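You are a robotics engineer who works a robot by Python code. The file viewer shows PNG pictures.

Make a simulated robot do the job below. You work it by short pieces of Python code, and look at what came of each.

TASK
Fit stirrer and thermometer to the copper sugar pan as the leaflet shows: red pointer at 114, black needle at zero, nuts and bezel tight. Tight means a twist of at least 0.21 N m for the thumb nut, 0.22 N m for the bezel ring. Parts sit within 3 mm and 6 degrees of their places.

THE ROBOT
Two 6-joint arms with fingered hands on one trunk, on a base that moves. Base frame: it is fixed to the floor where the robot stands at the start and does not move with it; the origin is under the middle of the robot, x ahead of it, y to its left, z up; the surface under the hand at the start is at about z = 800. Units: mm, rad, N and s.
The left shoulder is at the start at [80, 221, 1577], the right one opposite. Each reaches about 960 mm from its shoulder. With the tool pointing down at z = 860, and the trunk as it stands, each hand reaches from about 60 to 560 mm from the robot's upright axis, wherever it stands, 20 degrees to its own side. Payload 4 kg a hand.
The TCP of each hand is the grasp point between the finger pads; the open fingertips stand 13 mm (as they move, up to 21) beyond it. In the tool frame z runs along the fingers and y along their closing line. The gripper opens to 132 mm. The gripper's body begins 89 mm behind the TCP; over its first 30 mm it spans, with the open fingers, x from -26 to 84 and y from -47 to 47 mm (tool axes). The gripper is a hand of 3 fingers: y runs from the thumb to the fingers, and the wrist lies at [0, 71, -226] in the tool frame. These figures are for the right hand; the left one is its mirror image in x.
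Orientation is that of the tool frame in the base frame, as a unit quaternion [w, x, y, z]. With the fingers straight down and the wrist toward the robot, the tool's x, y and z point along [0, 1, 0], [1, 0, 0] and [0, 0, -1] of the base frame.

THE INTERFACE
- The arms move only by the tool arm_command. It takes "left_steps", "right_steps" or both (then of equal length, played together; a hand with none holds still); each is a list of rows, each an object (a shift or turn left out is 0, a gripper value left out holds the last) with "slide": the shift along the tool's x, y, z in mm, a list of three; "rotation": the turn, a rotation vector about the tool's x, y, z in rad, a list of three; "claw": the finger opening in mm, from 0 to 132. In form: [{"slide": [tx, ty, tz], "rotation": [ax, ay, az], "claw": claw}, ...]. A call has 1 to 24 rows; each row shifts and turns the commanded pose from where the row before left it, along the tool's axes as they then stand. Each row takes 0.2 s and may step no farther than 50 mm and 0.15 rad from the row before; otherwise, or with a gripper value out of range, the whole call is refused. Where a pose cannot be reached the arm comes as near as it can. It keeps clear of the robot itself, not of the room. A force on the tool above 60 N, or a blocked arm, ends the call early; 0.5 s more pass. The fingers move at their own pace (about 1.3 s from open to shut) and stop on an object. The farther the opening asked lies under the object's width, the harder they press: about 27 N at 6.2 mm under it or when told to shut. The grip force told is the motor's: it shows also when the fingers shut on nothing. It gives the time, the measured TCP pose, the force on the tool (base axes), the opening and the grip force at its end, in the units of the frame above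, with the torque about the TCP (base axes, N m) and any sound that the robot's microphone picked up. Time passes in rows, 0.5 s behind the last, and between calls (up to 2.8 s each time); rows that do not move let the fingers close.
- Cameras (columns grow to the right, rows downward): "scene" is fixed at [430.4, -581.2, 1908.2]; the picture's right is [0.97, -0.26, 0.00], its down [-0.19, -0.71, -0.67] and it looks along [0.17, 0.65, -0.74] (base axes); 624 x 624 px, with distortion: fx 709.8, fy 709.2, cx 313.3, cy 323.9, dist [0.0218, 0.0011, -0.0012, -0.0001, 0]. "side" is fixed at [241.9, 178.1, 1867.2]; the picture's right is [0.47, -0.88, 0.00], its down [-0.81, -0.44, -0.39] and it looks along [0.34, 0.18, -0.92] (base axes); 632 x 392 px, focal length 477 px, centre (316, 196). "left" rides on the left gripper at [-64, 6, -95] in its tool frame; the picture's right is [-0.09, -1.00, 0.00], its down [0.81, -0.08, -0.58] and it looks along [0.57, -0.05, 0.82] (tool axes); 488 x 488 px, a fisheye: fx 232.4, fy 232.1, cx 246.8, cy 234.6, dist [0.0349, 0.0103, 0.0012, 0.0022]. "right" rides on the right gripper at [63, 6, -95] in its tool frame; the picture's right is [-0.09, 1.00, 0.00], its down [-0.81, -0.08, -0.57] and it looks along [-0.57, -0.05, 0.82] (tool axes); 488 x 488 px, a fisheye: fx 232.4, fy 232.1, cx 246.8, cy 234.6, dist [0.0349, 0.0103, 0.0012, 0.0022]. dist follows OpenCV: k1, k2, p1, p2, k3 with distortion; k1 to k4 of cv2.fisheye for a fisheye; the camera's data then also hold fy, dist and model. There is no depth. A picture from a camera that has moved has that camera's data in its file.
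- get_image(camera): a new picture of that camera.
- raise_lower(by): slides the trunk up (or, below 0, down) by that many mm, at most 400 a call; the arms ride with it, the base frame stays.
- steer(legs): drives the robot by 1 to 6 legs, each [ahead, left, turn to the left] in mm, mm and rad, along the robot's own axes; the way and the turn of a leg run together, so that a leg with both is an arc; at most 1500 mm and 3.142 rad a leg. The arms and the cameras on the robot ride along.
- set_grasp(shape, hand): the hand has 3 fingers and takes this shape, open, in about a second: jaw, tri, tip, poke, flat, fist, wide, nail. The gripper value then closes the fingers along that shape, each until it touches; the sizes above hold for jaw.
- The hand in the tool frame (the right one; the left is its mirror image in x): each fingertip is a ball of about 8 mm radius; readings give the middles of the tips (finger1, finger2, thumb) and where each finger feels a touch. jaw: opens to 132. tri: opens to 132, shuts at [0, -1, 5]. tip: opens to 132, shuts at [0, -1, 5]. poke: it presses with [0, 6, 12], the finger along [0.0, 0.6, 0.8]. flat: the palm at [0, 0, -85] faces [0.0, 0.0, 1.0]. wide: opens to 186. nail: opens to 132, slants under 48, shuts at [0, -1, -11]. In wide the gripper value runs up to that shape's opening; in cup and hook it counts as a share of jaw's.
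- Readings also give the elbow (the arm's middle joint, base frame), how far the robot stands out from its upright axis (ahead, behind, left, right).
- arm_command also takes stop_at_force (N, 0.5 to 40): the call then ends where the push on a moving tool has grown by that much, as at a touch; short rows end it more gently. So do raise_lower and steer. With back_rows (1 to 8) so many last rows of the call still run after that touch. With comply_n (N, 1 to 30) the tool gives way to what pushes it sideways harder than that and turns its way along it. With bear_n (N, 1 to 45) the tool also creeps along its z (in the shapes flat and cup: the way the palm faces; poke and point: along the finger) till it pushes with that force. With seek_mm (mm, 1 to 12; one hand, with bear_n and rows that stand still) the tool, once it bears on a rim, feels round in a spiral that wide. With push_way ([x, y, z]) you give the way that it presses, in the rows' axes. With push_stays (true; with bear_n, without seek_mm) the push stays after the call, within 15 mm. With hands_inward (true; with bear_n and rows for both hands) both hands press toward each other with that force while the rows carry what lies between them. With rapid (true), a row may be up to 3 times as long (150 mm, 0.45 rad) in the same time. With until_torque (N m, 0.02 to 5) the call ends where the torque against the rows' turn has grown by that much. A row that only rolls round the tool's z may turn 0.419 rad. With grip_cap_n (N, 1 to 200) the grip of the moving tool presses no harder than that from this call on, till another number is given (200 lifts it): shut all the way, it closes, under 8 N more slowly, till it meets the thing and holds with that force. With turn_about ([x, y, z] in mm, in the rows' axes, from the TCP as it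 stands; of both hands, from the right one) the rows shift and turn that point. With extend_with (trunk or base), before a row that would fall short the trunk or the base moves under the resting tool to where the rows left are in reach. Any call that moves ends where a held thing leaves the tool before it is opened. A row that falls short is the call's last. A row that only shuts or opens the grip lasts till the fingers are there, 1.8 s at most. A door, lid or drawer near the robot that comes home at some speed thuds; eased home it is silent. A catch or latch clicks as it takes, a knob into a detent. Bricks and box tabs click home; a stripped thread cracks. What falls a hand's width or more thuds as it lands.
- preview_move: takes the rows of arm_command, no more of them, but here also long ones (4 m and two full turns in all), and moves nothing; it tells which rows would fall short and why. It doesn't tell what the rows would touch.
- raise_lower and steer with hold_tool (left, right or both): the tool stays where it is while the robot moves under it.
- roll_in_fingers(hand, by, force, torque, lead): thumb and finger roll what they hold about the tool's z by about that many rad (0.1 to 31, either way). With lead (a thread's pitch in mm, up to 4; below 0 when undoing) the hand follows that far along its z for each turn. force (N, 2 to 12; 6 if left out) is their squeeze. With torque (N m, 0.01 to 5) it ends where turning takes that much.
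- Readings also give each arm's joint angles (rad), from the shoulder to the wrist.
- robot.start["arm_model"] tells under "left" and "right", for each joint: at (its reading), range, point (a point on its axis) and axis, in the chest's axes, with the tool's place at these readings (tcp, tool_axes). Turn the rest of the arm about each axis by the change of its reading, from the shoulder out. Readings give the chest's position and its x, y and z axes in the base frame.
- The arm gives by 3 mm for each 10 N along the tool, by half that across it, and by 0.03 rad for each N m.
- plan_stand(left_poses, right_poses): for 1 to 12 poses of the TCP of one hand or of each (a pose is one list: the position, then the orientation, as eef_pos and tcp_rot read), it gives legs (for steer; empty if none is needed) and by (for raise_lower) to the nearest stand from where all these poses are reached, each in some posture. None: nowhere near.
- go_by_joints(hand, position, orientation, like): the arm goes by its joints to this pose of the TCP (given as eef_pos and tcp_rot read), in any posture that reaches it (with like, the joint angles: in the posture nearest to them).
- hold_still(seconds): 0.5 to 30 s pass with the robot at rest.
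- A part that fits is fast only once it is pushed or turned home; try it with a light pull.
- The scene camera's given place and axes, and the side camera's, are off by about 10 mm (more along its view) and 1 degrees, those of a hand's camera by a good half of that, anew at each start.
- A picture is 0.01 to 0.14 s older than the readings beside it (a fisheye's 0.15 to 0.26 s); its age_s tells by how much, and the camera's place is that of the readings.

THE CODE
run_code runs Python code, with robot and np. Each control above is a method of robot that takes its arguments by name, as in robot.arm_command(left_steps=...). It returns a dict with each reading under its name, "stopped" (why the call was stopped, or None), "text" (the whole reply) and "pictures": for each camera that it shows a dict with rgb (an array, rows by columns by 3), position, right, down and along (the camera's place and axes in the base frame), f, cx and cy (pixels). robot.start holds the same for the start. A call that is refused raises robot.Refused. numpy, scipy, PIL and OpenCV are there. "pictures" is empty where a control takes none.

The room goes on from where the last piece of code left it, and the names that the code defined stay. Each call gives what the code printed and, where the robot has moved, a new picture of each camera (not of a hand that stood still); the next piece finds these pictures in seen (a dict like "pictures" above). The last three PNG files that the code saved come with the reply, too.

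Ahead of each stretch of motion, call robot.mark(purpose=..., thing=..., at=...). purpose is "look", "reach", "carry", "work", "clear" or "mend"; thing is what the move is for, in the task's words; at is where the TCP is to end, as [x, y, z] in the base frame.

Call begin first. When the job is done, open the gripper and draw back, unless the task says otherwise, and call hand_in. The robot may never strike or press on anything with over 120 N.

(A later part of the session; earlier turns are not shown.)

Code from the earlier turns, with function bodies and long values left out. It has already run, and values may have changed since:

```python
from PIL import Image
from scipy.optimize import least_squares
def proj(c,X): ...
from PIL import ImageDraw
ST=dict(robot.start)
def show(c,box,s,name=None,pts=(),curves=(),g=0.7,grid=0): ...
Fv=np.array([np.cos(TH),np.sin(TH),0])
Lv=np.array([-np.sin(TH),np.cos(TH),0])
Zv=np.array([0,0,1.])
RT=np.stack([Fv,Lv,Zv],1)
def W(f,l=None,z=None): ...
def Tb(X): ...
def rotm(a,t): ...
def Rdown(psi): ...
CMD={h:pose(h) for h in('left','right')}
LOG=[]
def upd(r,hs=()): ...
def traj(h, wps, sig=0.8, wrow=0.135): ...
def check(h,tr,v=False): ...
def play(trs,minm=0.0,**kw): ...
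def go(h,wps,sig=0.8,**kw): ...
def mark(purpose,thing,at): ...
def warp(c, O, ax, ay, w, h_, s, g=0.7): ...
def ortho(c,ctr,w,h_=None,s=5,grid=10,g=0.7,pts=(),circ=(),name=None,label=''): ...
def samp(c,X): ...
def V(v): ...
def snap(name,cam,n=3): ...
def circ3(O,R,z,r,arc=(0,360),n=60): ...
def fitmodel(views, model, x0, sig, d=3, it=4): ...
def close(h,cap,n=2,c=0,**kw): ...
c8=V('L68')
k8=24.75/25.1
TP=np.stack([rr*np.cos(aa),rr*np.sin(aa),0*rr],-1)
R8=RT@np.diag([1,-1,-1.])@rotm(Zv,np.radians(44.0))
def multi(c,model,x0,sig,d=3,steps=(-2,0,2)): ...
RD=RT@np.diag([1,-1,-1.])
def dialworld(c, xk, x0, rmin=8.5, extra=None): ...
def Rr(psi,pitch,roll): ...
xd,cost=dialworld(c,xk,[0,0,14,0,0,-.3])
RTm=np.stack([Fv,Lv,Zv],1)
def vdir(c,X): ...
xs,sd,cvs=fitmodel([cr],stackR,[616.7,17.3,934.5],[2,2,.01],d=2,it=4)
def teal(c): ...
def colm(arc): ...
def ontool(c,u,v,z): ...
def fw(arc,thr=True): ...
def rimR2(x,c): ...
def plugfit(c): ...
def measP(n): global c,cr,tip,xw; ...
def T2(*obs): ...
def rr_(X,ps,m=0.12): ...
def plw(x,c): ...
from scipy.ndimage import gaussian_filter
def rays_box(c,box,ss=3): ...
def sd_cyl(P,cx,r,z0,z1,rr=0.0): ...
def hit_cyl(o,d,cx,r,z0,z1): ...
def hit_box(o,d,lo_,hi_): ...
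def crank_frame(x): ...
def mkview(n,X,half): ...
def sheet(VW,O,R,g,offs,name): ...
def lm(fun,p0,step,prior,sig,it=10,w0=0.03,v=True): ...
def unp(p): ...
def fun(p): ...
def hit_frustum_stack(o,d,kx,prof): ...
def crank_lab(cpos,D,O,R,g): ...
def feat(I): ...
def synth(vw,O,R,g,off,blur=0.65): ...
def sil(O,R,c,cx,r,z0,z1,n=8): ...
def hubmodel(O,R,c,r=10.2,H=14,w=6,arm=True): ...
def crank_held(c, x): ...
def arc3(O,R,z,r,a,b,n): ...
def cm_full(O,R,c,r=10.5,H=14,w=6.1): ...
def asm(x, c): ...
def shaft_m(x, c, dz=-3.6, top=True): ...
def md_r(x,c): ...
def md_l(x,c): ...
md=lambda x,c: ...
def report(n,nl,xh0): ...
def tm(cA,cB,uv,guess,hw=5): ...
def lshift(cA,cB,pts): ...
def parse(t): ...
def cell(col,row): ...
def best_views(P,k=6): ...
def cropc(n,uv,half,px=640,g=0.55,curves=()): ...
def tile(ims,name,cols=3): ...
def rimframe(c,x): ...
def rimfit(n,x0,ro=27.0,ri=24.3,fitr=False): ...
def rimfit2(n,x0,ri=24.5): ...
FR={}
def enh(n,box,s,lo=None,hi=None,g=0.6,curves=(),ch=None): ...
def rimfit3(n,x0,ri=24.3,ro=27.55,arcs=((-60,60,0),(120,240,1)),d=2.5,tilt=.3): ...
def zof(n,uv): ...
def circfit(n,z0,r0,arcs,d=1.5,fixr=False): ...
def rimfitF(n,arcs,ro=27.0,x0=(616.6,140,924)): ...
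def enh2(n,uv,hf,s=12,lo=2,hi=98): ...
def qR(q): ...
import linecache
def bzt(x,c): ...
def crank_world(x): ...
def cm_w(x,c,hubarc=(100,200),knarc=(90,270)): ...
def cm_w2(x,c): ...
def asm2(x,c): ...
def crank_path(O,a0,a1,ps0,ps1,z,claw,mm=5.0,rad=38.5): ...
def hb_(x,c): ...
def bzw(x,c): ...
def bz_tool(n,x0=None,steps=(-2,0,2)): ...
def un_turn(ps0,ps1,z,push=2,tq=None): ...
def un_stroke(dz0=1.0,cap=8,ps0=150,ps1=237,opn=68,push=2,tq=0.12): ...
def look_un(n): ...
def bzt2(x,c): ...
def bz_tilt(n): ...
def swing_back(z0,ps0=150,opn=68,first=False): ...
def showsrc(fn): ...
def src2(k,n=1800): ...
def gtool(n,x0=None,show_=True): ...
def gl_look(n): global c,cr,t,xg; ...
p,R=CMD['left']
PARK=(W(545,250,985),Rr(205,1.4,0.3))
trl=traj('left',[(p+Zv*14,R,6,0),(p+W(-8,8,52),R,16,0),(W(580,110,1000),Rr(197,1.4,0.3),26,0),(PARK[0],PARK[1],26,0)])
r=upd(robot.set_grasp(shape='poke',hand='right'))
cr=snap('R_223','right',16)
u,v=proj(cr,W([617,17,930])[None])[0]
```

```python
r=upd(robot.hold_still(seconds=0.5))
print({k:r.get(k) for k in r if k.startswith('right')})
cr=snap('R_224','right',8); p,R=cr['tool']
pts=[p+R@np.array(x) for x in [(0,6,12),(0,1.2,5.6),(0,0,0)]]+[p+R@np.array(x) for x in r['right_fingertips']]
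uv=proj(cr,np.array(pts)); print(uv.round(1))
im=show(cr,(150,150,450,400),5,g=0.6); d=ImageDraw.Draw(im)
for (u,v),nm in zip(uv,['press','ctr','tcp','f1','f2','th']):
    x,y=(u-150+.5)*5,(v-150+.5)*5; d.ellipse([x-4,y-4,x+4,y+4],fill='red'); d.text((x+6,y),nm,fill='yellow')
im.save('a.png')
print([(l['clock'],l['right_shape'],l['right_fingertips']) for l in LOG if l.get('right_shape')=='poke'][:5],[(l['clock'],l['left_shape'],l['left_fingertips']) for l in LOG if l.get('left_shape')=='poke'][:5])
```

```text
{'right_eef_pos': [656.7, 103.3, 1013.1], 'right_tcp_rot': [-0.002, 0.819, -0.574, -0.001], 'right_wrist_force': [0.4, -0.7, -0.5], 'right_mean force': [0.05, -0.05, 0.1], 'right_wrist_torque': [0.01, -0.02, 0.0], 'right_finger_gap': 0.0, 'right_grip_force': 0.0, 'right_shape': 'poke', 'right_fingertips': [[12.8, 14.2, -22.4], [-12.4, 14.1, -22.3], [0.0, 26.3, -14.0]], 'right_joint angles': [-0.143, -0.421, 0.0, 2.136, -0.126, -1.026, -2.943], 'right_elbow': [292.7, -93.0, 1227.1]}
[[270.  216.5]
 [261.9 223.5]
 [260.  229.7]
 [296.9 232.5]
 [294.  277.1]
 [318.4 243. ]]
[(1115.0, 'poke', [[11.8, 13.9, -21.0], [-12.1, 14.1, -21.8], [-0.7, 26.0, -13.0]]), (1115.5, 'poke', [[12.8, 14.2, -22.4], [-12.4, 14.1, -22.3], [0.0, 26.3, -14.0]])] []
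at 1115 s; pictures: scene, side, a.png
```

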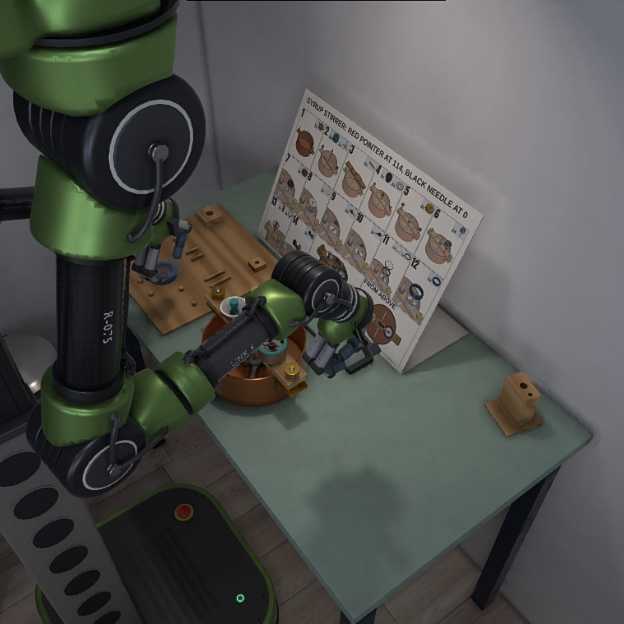

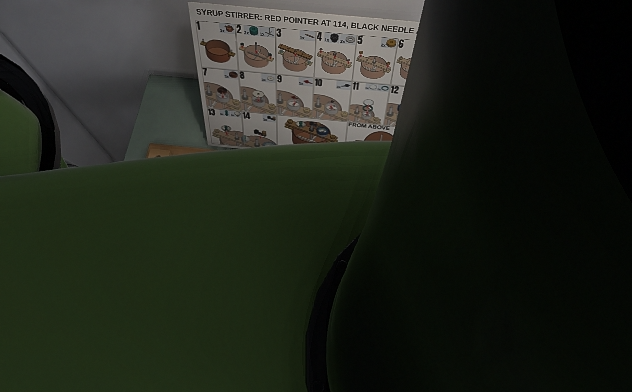

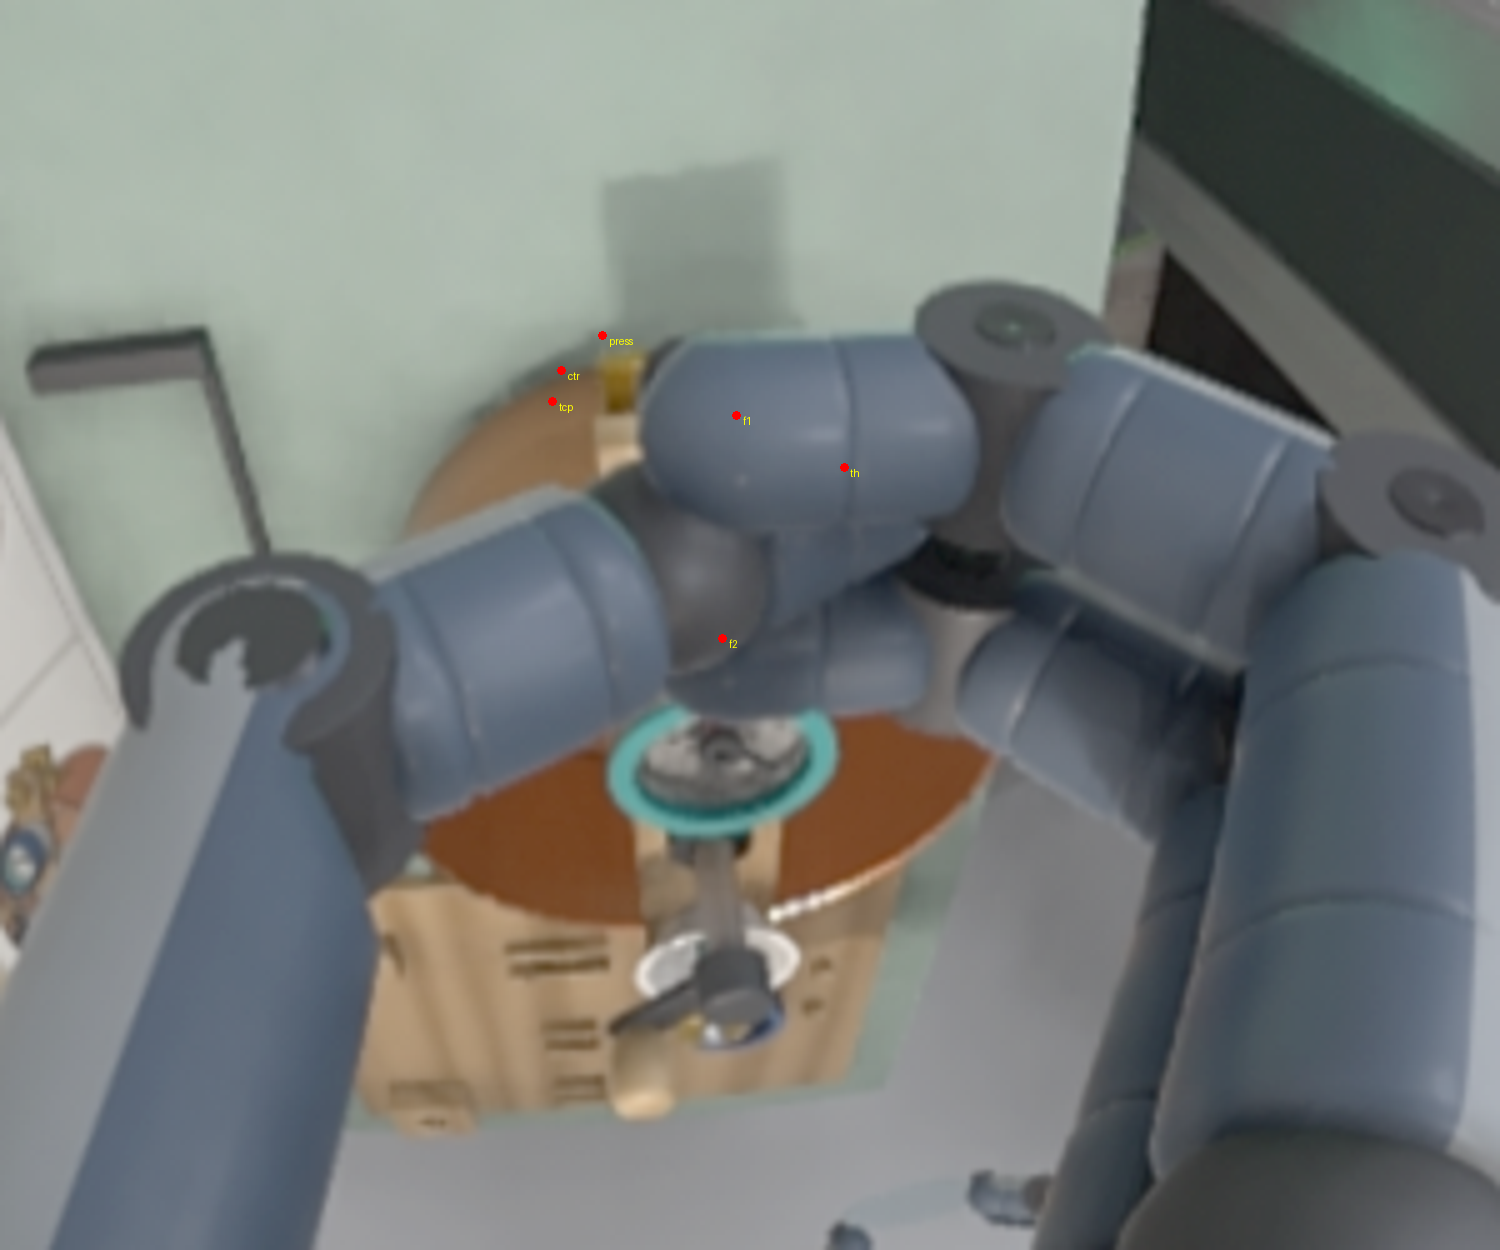

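```python
mark('mend','black needle',W(617,15,942))
RP=Rdown(178)
tr=traj('right',[(W(635,-70,1005),RP,22,132),(W(620,5,985),RP,20,132)])
tr=[(p,R,132) for p,R,_ in tr]
print(len(tr),check('right',tr))
r=play({'right':tr}); print(ST['right_fingertips'],r.get('right_touch'))
cr=snap('R_225','right',8); u,v=proj(cr,W([617,15,930])[None])[0]
tile([show(cr,(0,0,488,488),1.9,g=0.6),show(cr,(u-50,v-50,u+50,v+50),9.2,g=0.6)],'a.png',2)
```

```text
10 0.09071824358552227
right T [619.1   3.5 984.8] psi 178.0 tilt 0.2 d_cmd [-0.9 -1.5 -0.2] 0.2 deg F [0.4 0.6 0. ] Tq [-0.06 -0.01  0.  ] gap 0.0 grip 0.0
[[12.8, 14.2, -22.4], [-12.4, 14.1, -22.3], [0.0, 26.3, -14.0]] None
at 1118 s; pictures: scene, right, side, a.png
```

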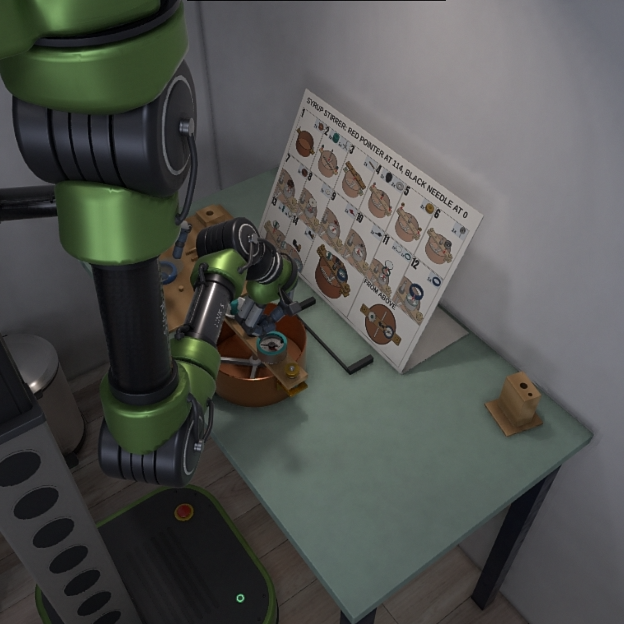

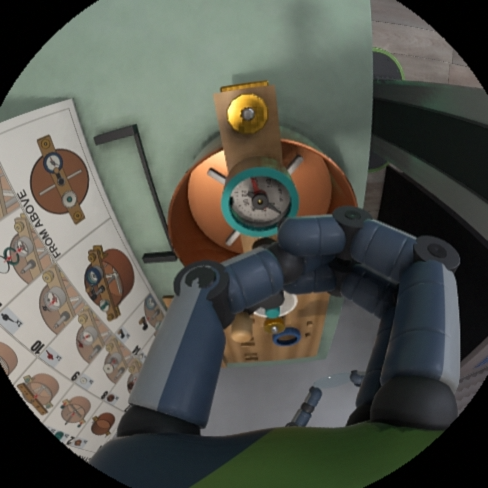

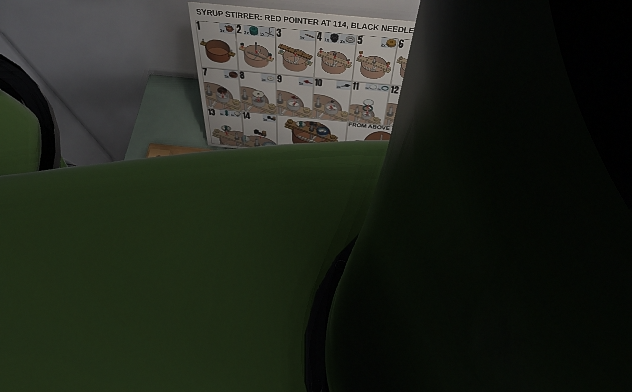

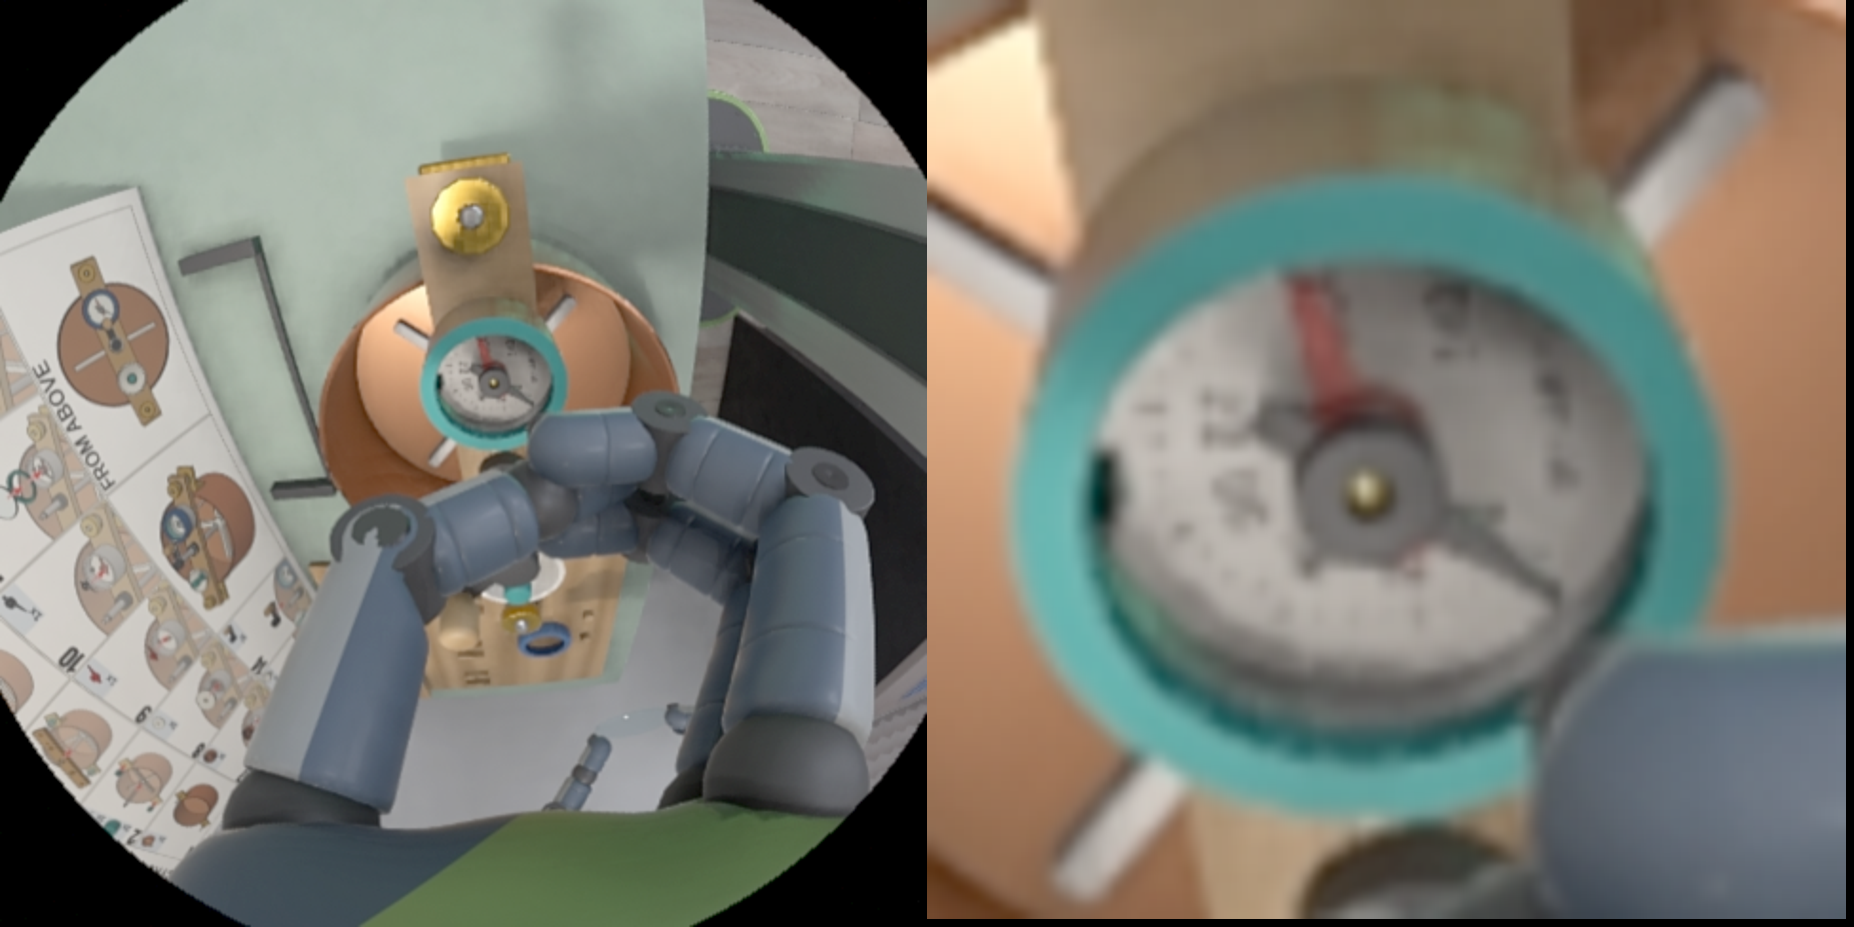

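```python
def dialfit(n,x0=(617,15.5,935),arcs_i=((-60,40),(60,300)),arcs_o=((-50,50),),arcs_f=((110,130),(200,260)),tipang=133,name='a.png'):
    c=V(n); a0=vdir(c,W(x0))+180
    m=lambda x,c:[circ3(W(x[:3]),RT,0,22.37,[(a0-80,a0+80)],n=90),circ3(W(x[:3]),RT,-2,28,[(a0-60,a0+60)],n=90),circ3(W(x[:3]),RT,0,28,[(a0+a,a0+b) for a,b in arcs_f],n=90)]
    s,x,sd,cv=multi(c,m,x0,[2,2,2],d=2,steps=(-1.5,0,1.5)); p,R=c['tool']
    print(n,'gasket top',x.round(2),sd.round(2),'tool',((W(x)-p)@R).round(2)); return x,cv,a0
cr=snap('R_225','right',24)
x,cv,a0=dialfit('R_225',arcs_f=((95,190),(250,270))); print(a0); XG=x.copy()
# hub
hm=lambda y,c:[circ3(W([y[0],y[1],y[2]]),RT,0,y[3],[(a0+80,a0+280)],n=36)]
y,sd,cv2_=fitmodel([cr],hm,[x[0],x[1],x[2]-4.25,5.8],[.2,.2,2,.5],d=2,it=5); print('hub top rel gasket top',(y[:3]-x).round(2),y[3].round(2),sd.round(2))
u,v=proj(cr,W(x)[None])[0]
i1=show(cr,(u-45,v-42,u+45,v+45),10,g=0.6,curves=[a_[::2] for a_ in cv[0]]+cv2_[0])
ims=[i1]
for dz in (-6.5,):
    im=ortho(cr,(x[0],x[1],x[2]+dz),56,56,16,g=0.6,grid=0); d=ImageDraw.Draw(im)
    for ang,col in ((133,'yellow'),(-84,'cyan'),(-47,'yellow')):
        for rr in np.arange(8,26,1.5):
            f_,l_=rr*np.cos(np.radians(ang)),rr*np.sin(np.radians(ang)); X,Y=(28-l_)*16,(28-f_)*16; d.ellipse([X-1,Y-1,X+1,Y+1],fill=col)
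    ims.append(im)
tile(ims,'a.png',2)
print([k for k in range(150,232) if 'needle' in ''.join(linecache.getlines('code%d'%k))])
```

```text
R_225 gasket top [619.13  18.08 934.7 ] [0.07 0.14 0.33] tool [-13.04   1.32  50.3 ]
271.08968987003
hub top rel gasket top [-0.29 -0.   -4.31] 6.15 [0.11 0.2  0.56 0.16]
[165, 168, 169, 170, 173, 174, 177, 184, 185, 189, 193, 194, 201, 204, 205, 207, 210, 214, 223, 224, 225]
at 1118 s; pictures: a.png
```

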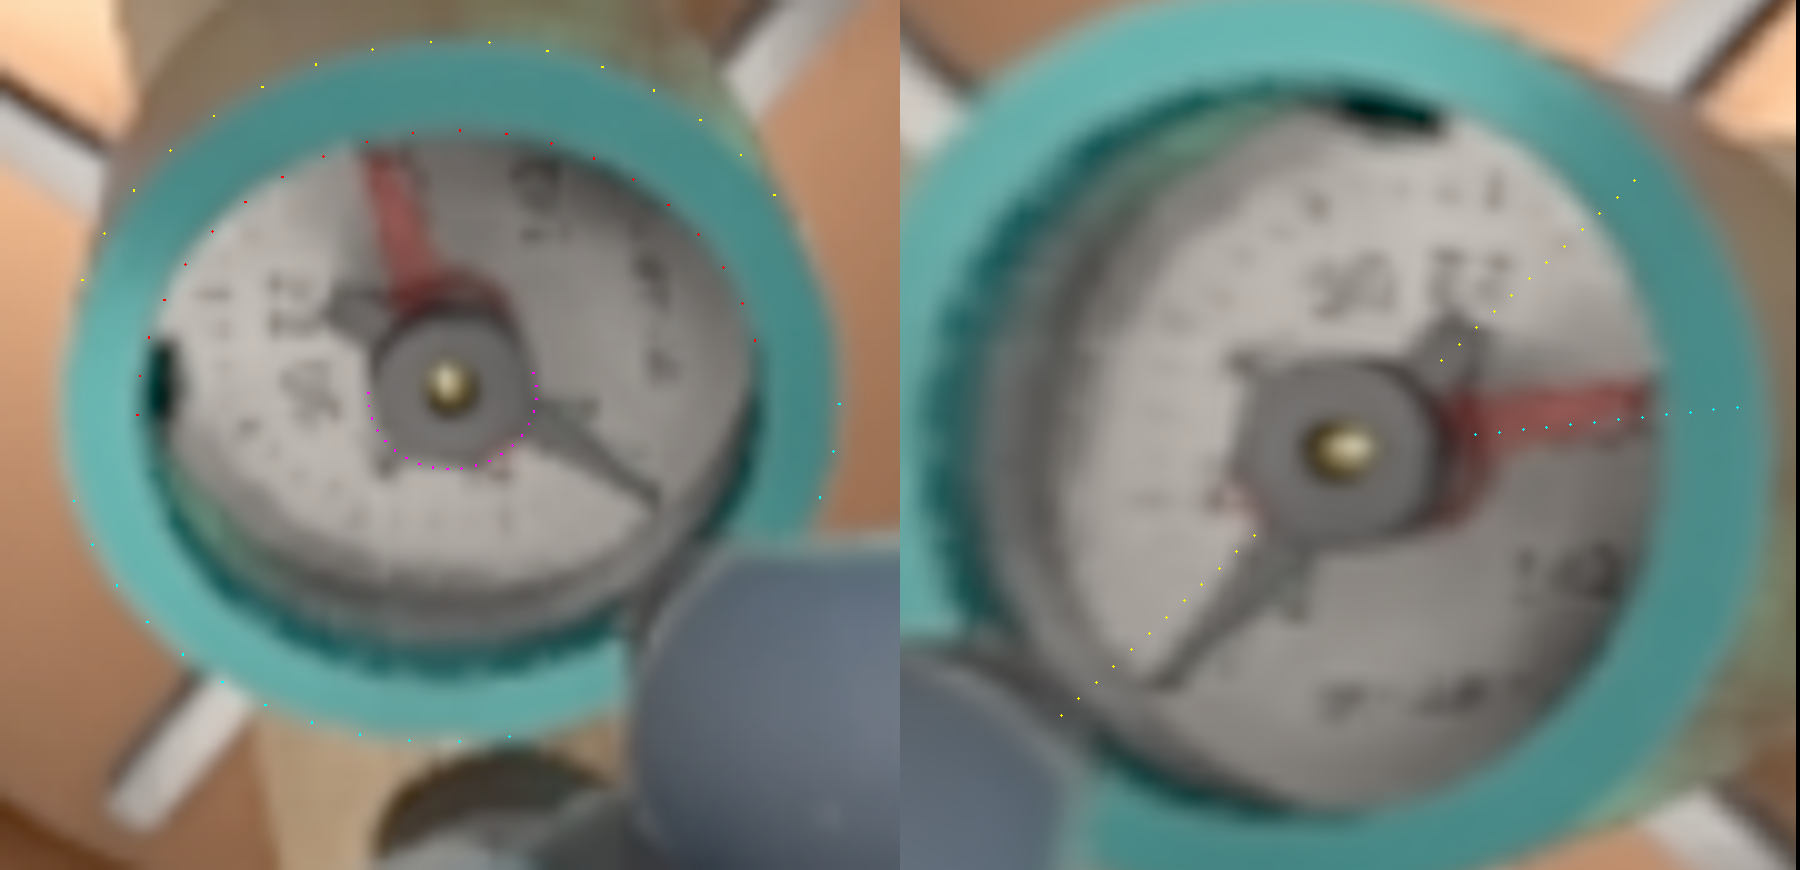

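```python
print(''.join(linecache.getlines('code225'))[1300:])
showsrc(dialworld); print(xd,xs)
O1,R1=FR['L118']; print(Tb(O1))
cL=V('L118'); cr=V('R_225')
O2=W(XG)-Zv*2.1
def top(c,O,dz,s=16,g=0.5,marks=()):
    im=Image.fromarray(warp(c,O-Zv*dz,-Lv,Fv,52,52,s,g)); d=ImageDraw.Draw(im)
    for a in marks:
        for r_ in np.arange(8,25,1.0):
            f_,l_=r_*np.cos(np.radians(a)),r_*np.sin(np.radians(a)); X,Y=(26-l_)*s,(26-f_)*s; d.ellipse([X-1,Y-1,X+1,Y+1],fill='yellow')
    return im
tile([top(cL,O1,14,marks=(127.5,139.5)),top(cL,O1,5.5,marks=(127.5,139.5)),top(cr,O2,14,marks=(127.5,139.5)),top(cr,O2,5.5,marks=(127.5,139.5))],'a.png',2)
```

```text
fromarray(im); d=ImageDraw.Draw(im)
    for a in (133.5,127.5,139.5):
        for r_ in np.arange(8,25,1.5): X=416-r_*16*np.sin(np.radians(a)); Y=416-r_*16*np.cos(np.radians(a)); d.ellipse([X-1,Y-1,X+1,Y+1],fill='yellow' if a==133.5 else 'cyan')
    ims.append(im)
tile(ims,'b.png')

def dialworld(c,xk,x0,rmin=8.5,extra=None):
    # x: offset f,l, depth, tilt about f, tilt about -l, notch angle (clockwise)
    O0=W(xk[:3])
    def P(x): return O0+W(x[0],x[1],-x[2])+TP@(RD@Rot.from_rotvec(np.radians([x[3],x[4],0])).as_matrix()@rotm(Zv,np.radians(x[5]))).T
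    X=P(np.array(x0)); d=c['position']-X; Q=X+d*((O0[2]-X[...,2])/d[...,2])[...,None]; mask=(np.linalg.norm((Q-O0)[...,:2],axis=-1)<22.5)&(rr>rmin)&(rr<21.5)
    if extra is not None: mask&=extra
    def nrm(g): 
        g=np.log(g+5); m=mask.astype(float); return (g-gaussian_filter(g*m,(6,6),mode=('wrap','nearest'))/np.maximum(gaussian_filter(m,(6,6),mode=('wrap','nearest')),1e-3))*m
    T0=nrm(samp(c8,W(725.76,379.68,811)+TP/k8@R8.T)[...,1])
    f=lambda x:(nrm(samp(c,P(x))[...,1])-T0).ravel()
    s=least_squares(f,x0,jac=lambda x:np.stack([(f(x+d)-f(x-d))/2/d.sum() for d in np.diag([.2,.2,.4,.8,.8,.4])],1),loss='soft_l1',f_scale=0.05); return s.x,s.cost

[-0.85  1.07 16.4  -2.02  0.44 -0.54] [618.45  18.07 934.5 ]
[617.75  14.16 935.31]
at 1118 s; pictures: a.png
```

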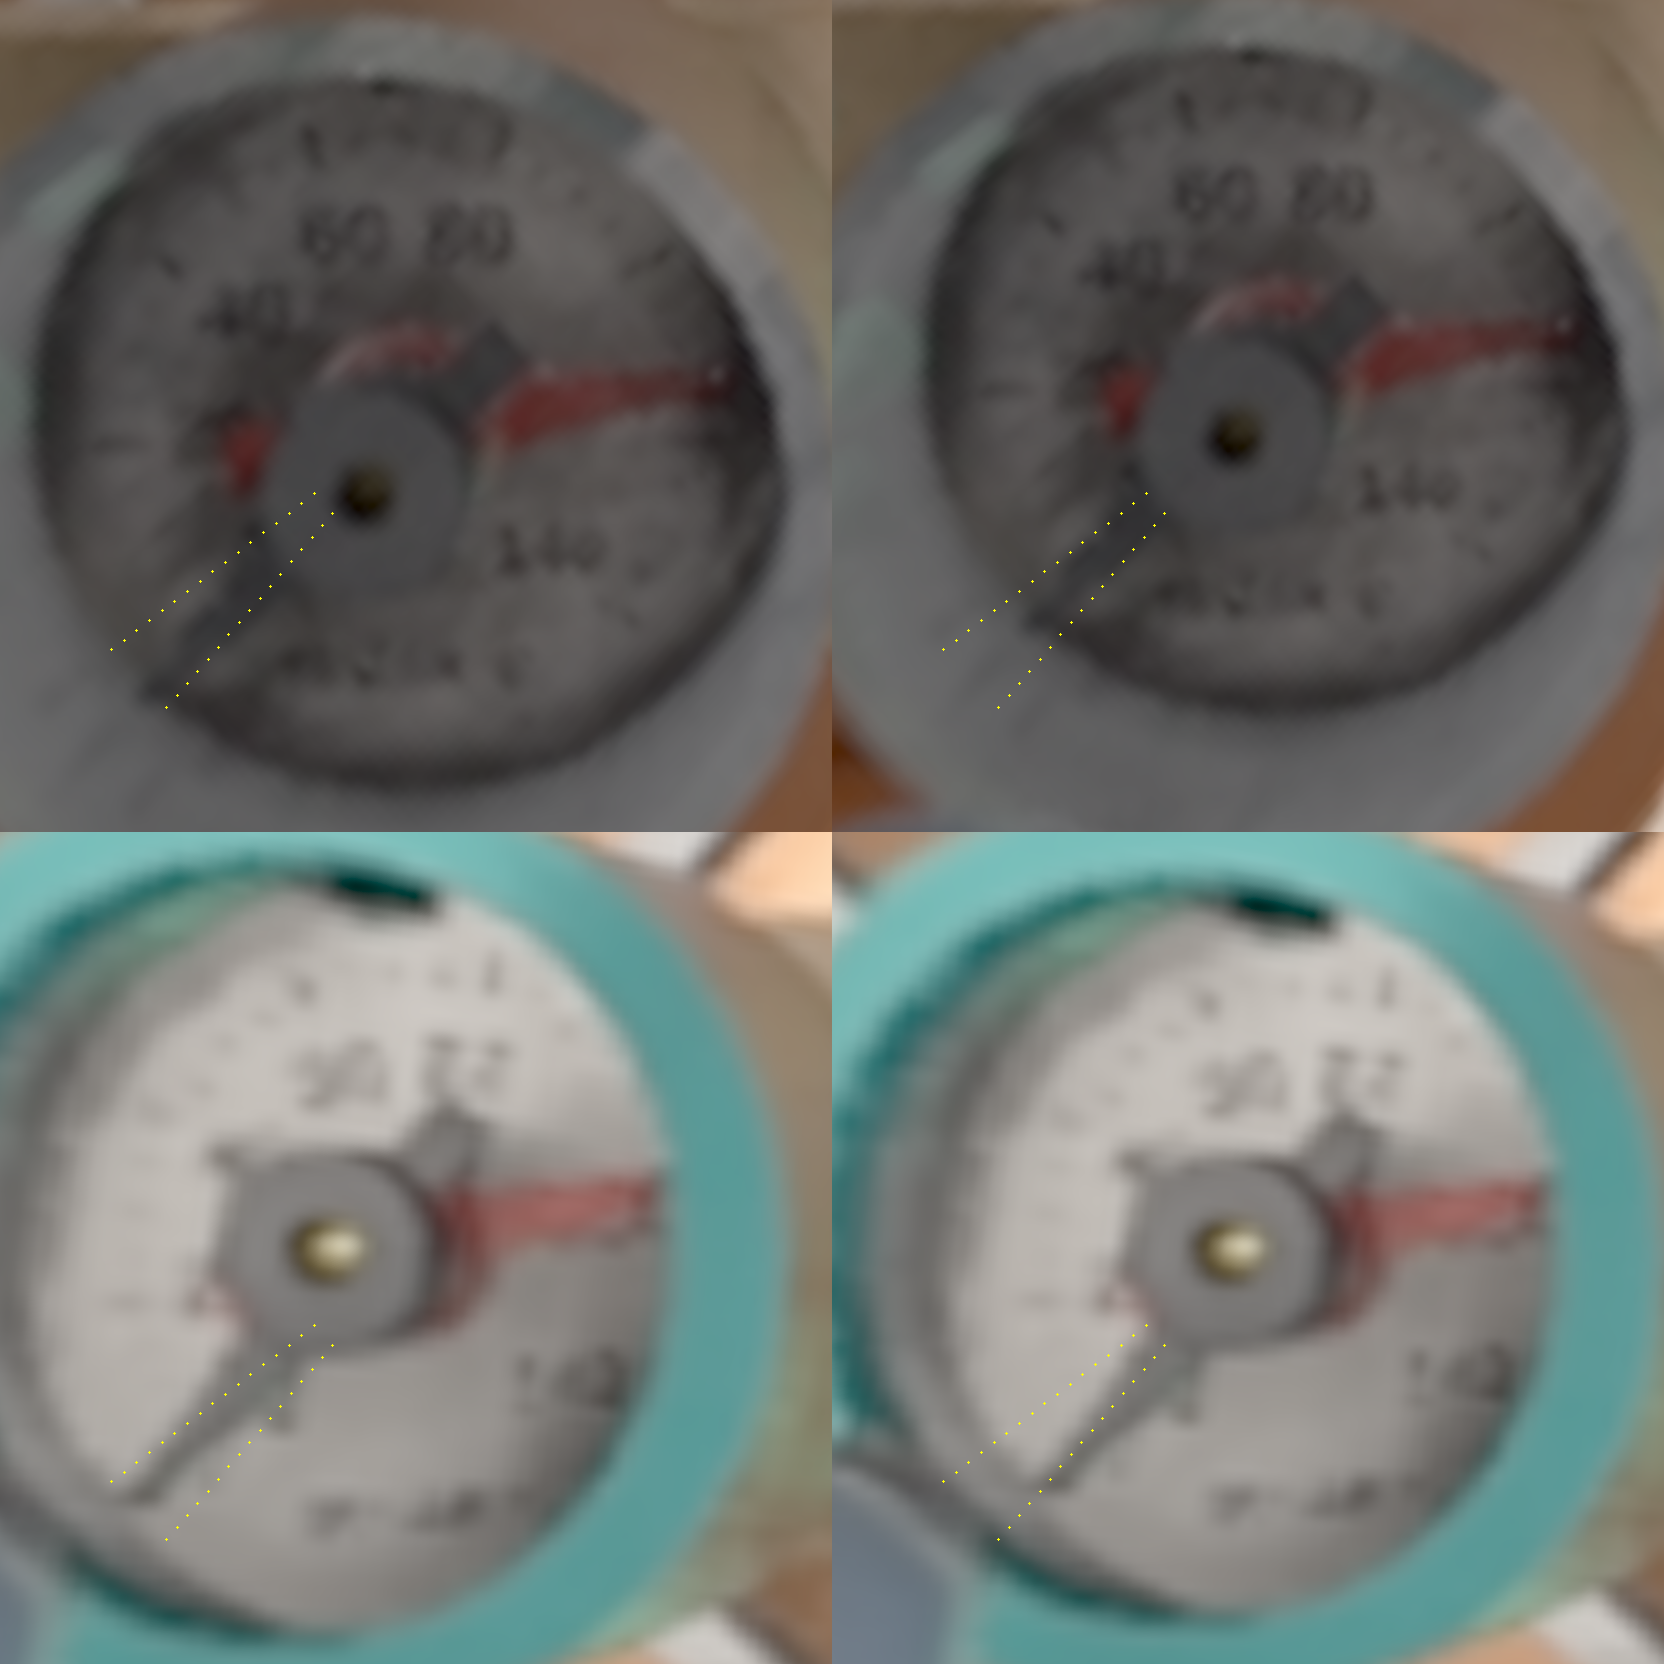

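```python
print(TP.shape,rr.min(),rr.max(),k8,RD.round(3))
hits=[k for k in range(140,232) if 'TP=' in ''.join(linecache.getlines('code%d'%k)) or 'RD=' in ''.join(linecache.getlines('code%d'%k))]; print(hits)
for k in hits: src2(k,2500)
T0=samp(c8,W(725.76,379.68,811)+TP/k8@R8.T)
im=Image.fromarray(warp(c8,W(725.76,379.68,811),R8[:,0],R8[:,1],52/k8,52/k8,18*k8,0.6)); im.save('a.png')
```

```text
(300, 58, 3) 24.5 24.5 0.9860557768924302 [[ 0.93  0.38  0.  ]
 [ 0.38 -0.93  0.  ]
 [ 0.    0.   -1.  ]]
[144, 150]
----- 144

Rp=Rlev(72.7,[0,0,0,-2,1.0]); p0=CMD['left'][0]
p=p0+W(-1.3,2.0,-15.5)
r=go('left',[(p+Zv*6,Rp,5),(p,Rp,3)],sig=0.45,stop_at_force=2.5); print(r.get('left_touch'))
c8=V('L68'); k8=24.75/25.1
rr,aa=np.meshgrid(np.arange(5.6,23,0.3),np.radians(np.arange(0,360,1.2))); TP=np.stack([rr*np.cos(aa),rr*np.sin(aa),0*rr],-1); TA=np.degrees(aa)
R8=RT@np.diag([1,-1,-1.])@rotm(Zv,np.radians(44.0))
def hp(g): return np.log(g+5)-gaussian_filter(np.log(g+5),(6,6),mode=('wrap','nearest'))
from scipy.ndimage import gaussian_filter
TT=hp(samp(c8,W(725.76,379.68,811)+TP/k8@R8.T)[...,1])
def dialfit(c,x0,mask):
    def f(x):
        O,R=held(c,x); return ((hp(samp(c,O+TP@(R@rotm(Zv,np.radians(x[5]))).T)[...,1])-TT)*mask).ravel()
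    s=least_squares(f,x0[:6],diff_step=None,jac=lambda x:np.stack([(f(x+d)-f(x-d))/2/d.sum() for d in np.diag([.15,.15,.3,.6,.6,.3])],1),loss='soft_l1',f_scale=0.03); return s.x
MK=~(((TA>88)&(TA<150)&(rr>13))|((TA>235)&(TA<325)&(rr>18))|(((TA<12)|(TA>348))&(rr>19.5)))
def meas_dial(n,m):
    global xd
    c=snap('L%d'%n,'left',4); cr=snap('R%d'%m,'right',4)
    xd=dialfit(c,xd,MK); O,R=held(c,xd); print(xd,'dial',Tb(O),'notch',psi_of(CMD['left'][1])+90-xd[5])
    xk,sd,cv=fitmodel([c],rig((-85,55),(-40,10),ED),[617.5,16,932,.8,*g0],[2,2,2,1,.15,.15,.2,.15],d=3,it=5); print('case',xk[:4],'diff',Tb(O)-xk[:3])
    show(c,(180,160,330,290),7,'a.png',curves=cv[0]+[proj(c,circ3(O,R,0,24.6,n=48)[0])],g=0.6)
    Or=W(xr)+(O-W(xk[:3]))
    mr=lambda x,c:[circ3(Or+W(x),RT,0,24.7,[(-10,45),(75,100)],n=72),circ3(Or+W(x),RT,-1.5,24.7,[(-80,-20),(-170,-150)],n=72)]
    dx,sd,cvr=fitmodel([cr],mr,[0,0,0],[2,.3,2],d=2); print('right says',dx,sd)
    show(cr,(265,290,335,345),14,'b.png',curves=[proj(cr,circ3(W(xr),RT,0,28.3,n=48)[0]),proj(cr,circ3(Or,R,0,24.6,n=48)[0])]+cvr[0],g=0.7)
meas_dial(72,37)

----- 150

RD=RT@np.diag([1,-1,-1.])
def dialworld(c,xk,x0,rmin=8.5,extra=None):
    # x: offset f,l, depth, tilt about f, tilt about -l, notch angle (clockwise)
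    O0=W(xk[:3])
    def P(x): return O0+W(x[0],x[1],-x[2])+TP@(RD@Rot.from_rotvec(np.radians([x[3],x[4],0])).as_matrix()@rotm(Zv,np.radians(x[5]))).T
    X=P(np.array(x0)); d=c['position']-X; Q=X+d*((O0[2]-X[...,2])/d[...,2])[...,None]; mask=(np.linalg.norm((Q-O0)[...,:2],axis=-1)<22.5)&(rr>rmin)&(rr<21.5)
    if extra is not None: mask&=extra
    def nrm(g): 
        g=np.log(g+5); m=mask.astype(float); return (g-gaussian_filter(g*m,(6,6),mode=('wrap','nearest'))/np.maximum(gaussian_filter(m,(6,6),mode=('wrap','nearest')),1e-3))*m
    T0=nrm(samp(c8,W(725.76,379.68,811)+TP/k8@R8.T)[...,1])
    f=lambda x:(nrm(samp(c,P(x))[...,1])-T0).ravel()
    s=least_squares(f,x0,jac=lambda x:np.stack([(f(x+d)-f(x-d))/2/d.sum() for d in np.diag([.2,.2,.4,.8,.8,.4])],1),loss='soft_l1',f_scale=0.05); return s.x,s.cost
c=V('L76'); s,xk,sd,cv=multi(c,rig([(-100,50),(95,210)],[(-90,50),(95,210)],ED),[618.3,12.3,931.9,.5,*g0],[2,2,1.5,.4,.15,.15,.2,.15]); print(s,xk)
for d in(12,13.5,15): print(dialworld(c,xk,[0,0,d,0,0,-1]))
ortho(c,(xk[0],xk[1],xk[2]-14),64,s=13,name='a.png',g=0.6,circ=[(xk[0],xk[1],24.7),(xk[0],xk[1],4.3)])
at 1118 s; pictures: a.png
```

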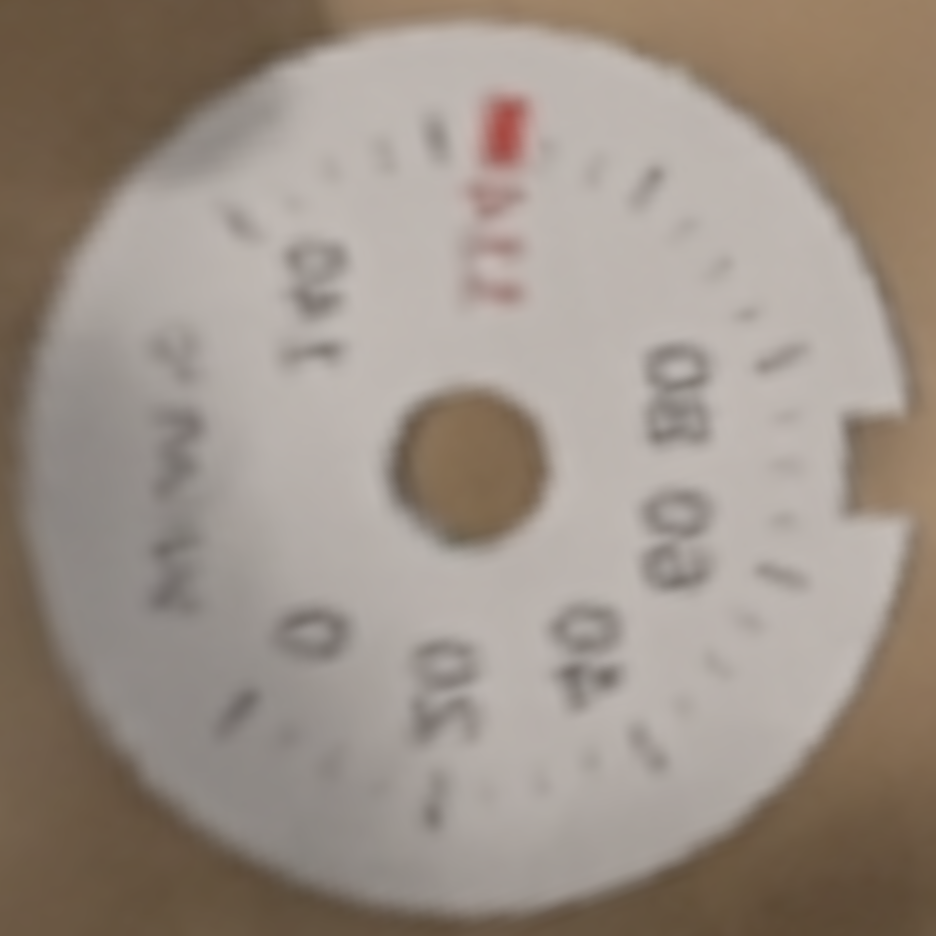

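```python
RRr,AAa=np.meshgrid(np.arange(5.6,23,0.3),np.radians(np.arange(0,360,1.2))); rr=RRr
def dial2(c,Og,x0,blk=((120,152),(-100,-70),(-62,-28)),rmin=9.0):
    # Og: gasket top centre. x: offset f,l, depth below gasket top, turn (ccw, table)
    def P(x): return Og+W(x[0],x[1],-x[2])+TP@(RD@rotm(Zv,np.radians(-x[3]))).T
    X=P(np.array(x0)); d=c['position']-X; Q=X+d*((Og[2]-X[...,2])/d[...,2])[...,None]; mask=(np.linalg.norm((Q-Og)[...,:2],axis=-1)<21.2)&(RRr>rmin)&(RRr<20.5)
    # leave out what hub, needle and pointer cover
    for dz,test in ((4.3,lambda q:np.linalg.norm(q,axis=-1)<7.5),(8,lambda q:np.linalg.norm(q,axis=-1)<7.5),(7.5,lambda q:(abs(q@dirv(138+90))<3.2)&(q@dirv(138)>-12.5)),(12.5,lambda q:(abs(q@dirv(-84+90))<3.4)&(q@dirv(-84)>-12))):
        Qz=X+d*((Og[2]-dz-X[...,2])/d[...,2])[...,None]; q=((Qz-Og)@RT)[...,:2] if RT.shape==(3,3) else None; mask&=~test(q)
    def nrm(g): 
        g=np.log(g+5); m=mask.astype(float); return (g-gaussian_filter(g*m,(4,6),mode=('wrap','nearest'))/np.maximum(gaussian_filter(m,(4,6),mode=('wrap','nearest')),1e-3))*m
    T0=nrm(gaussian_filter(samp(c8,W(725.76,379.68,811)+TP/k8@R8.T)[...,1],(0.8,1.0),mode=('wrap','nearest')))
    f=lambda x:(nrm(samp(c,P(x))[...,1])-T0*0.7).ravel()
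    best=None
    for dd in (-1.5,0,1.5):
        for da in (-2,2):
            xx=np.array(x0,float)+[0,0,dd,da]
            s=least_squares(f,xx,jac=lambda x:np.stack([(f(x+d)-f(x-d))/2/d.sum() for d in np.diag([.2,.2,.4,.4])],1),loss='soft_l1',f_scale=0.05)
            if best is None or s.cost<best.cost: best=s
    return best.x,best.cost,mask
dirv=lambda a:np.array([np.cos(np.radians(a)),np.sin(np.radians(a))])
print(np.allclose(RT,RTm))
x,cost,mask=dial2(V('R_225'),W(XG),[0,0,16.3,2]); print(x.round(2),cost)
c=V('R_225'); Od=W(XG)+W(x[0],x[1],-x[2]); Rd_=RD@rotm(Zv,np.radians(-x[3]))
i1=Image.fromarray(warp(c,Od,-Rd_[:,1]*-1,Rd_[:,0],52,52,16,0.6)); i2=Image.fromarray(warp(c8,W(725.76,379.68,811),R8[:,1],R8[:,0],52/k8,52/k8,16*k8,0.6)).resize(i1.size)
tile([i1,i2,Image.blend(i1,i2,0.5)],'a.png',2)
```

```text
True
[-0.42  0.55 17.34  3.9 ] 7.09428249934997
at 1118 s; pictures: a.png
```

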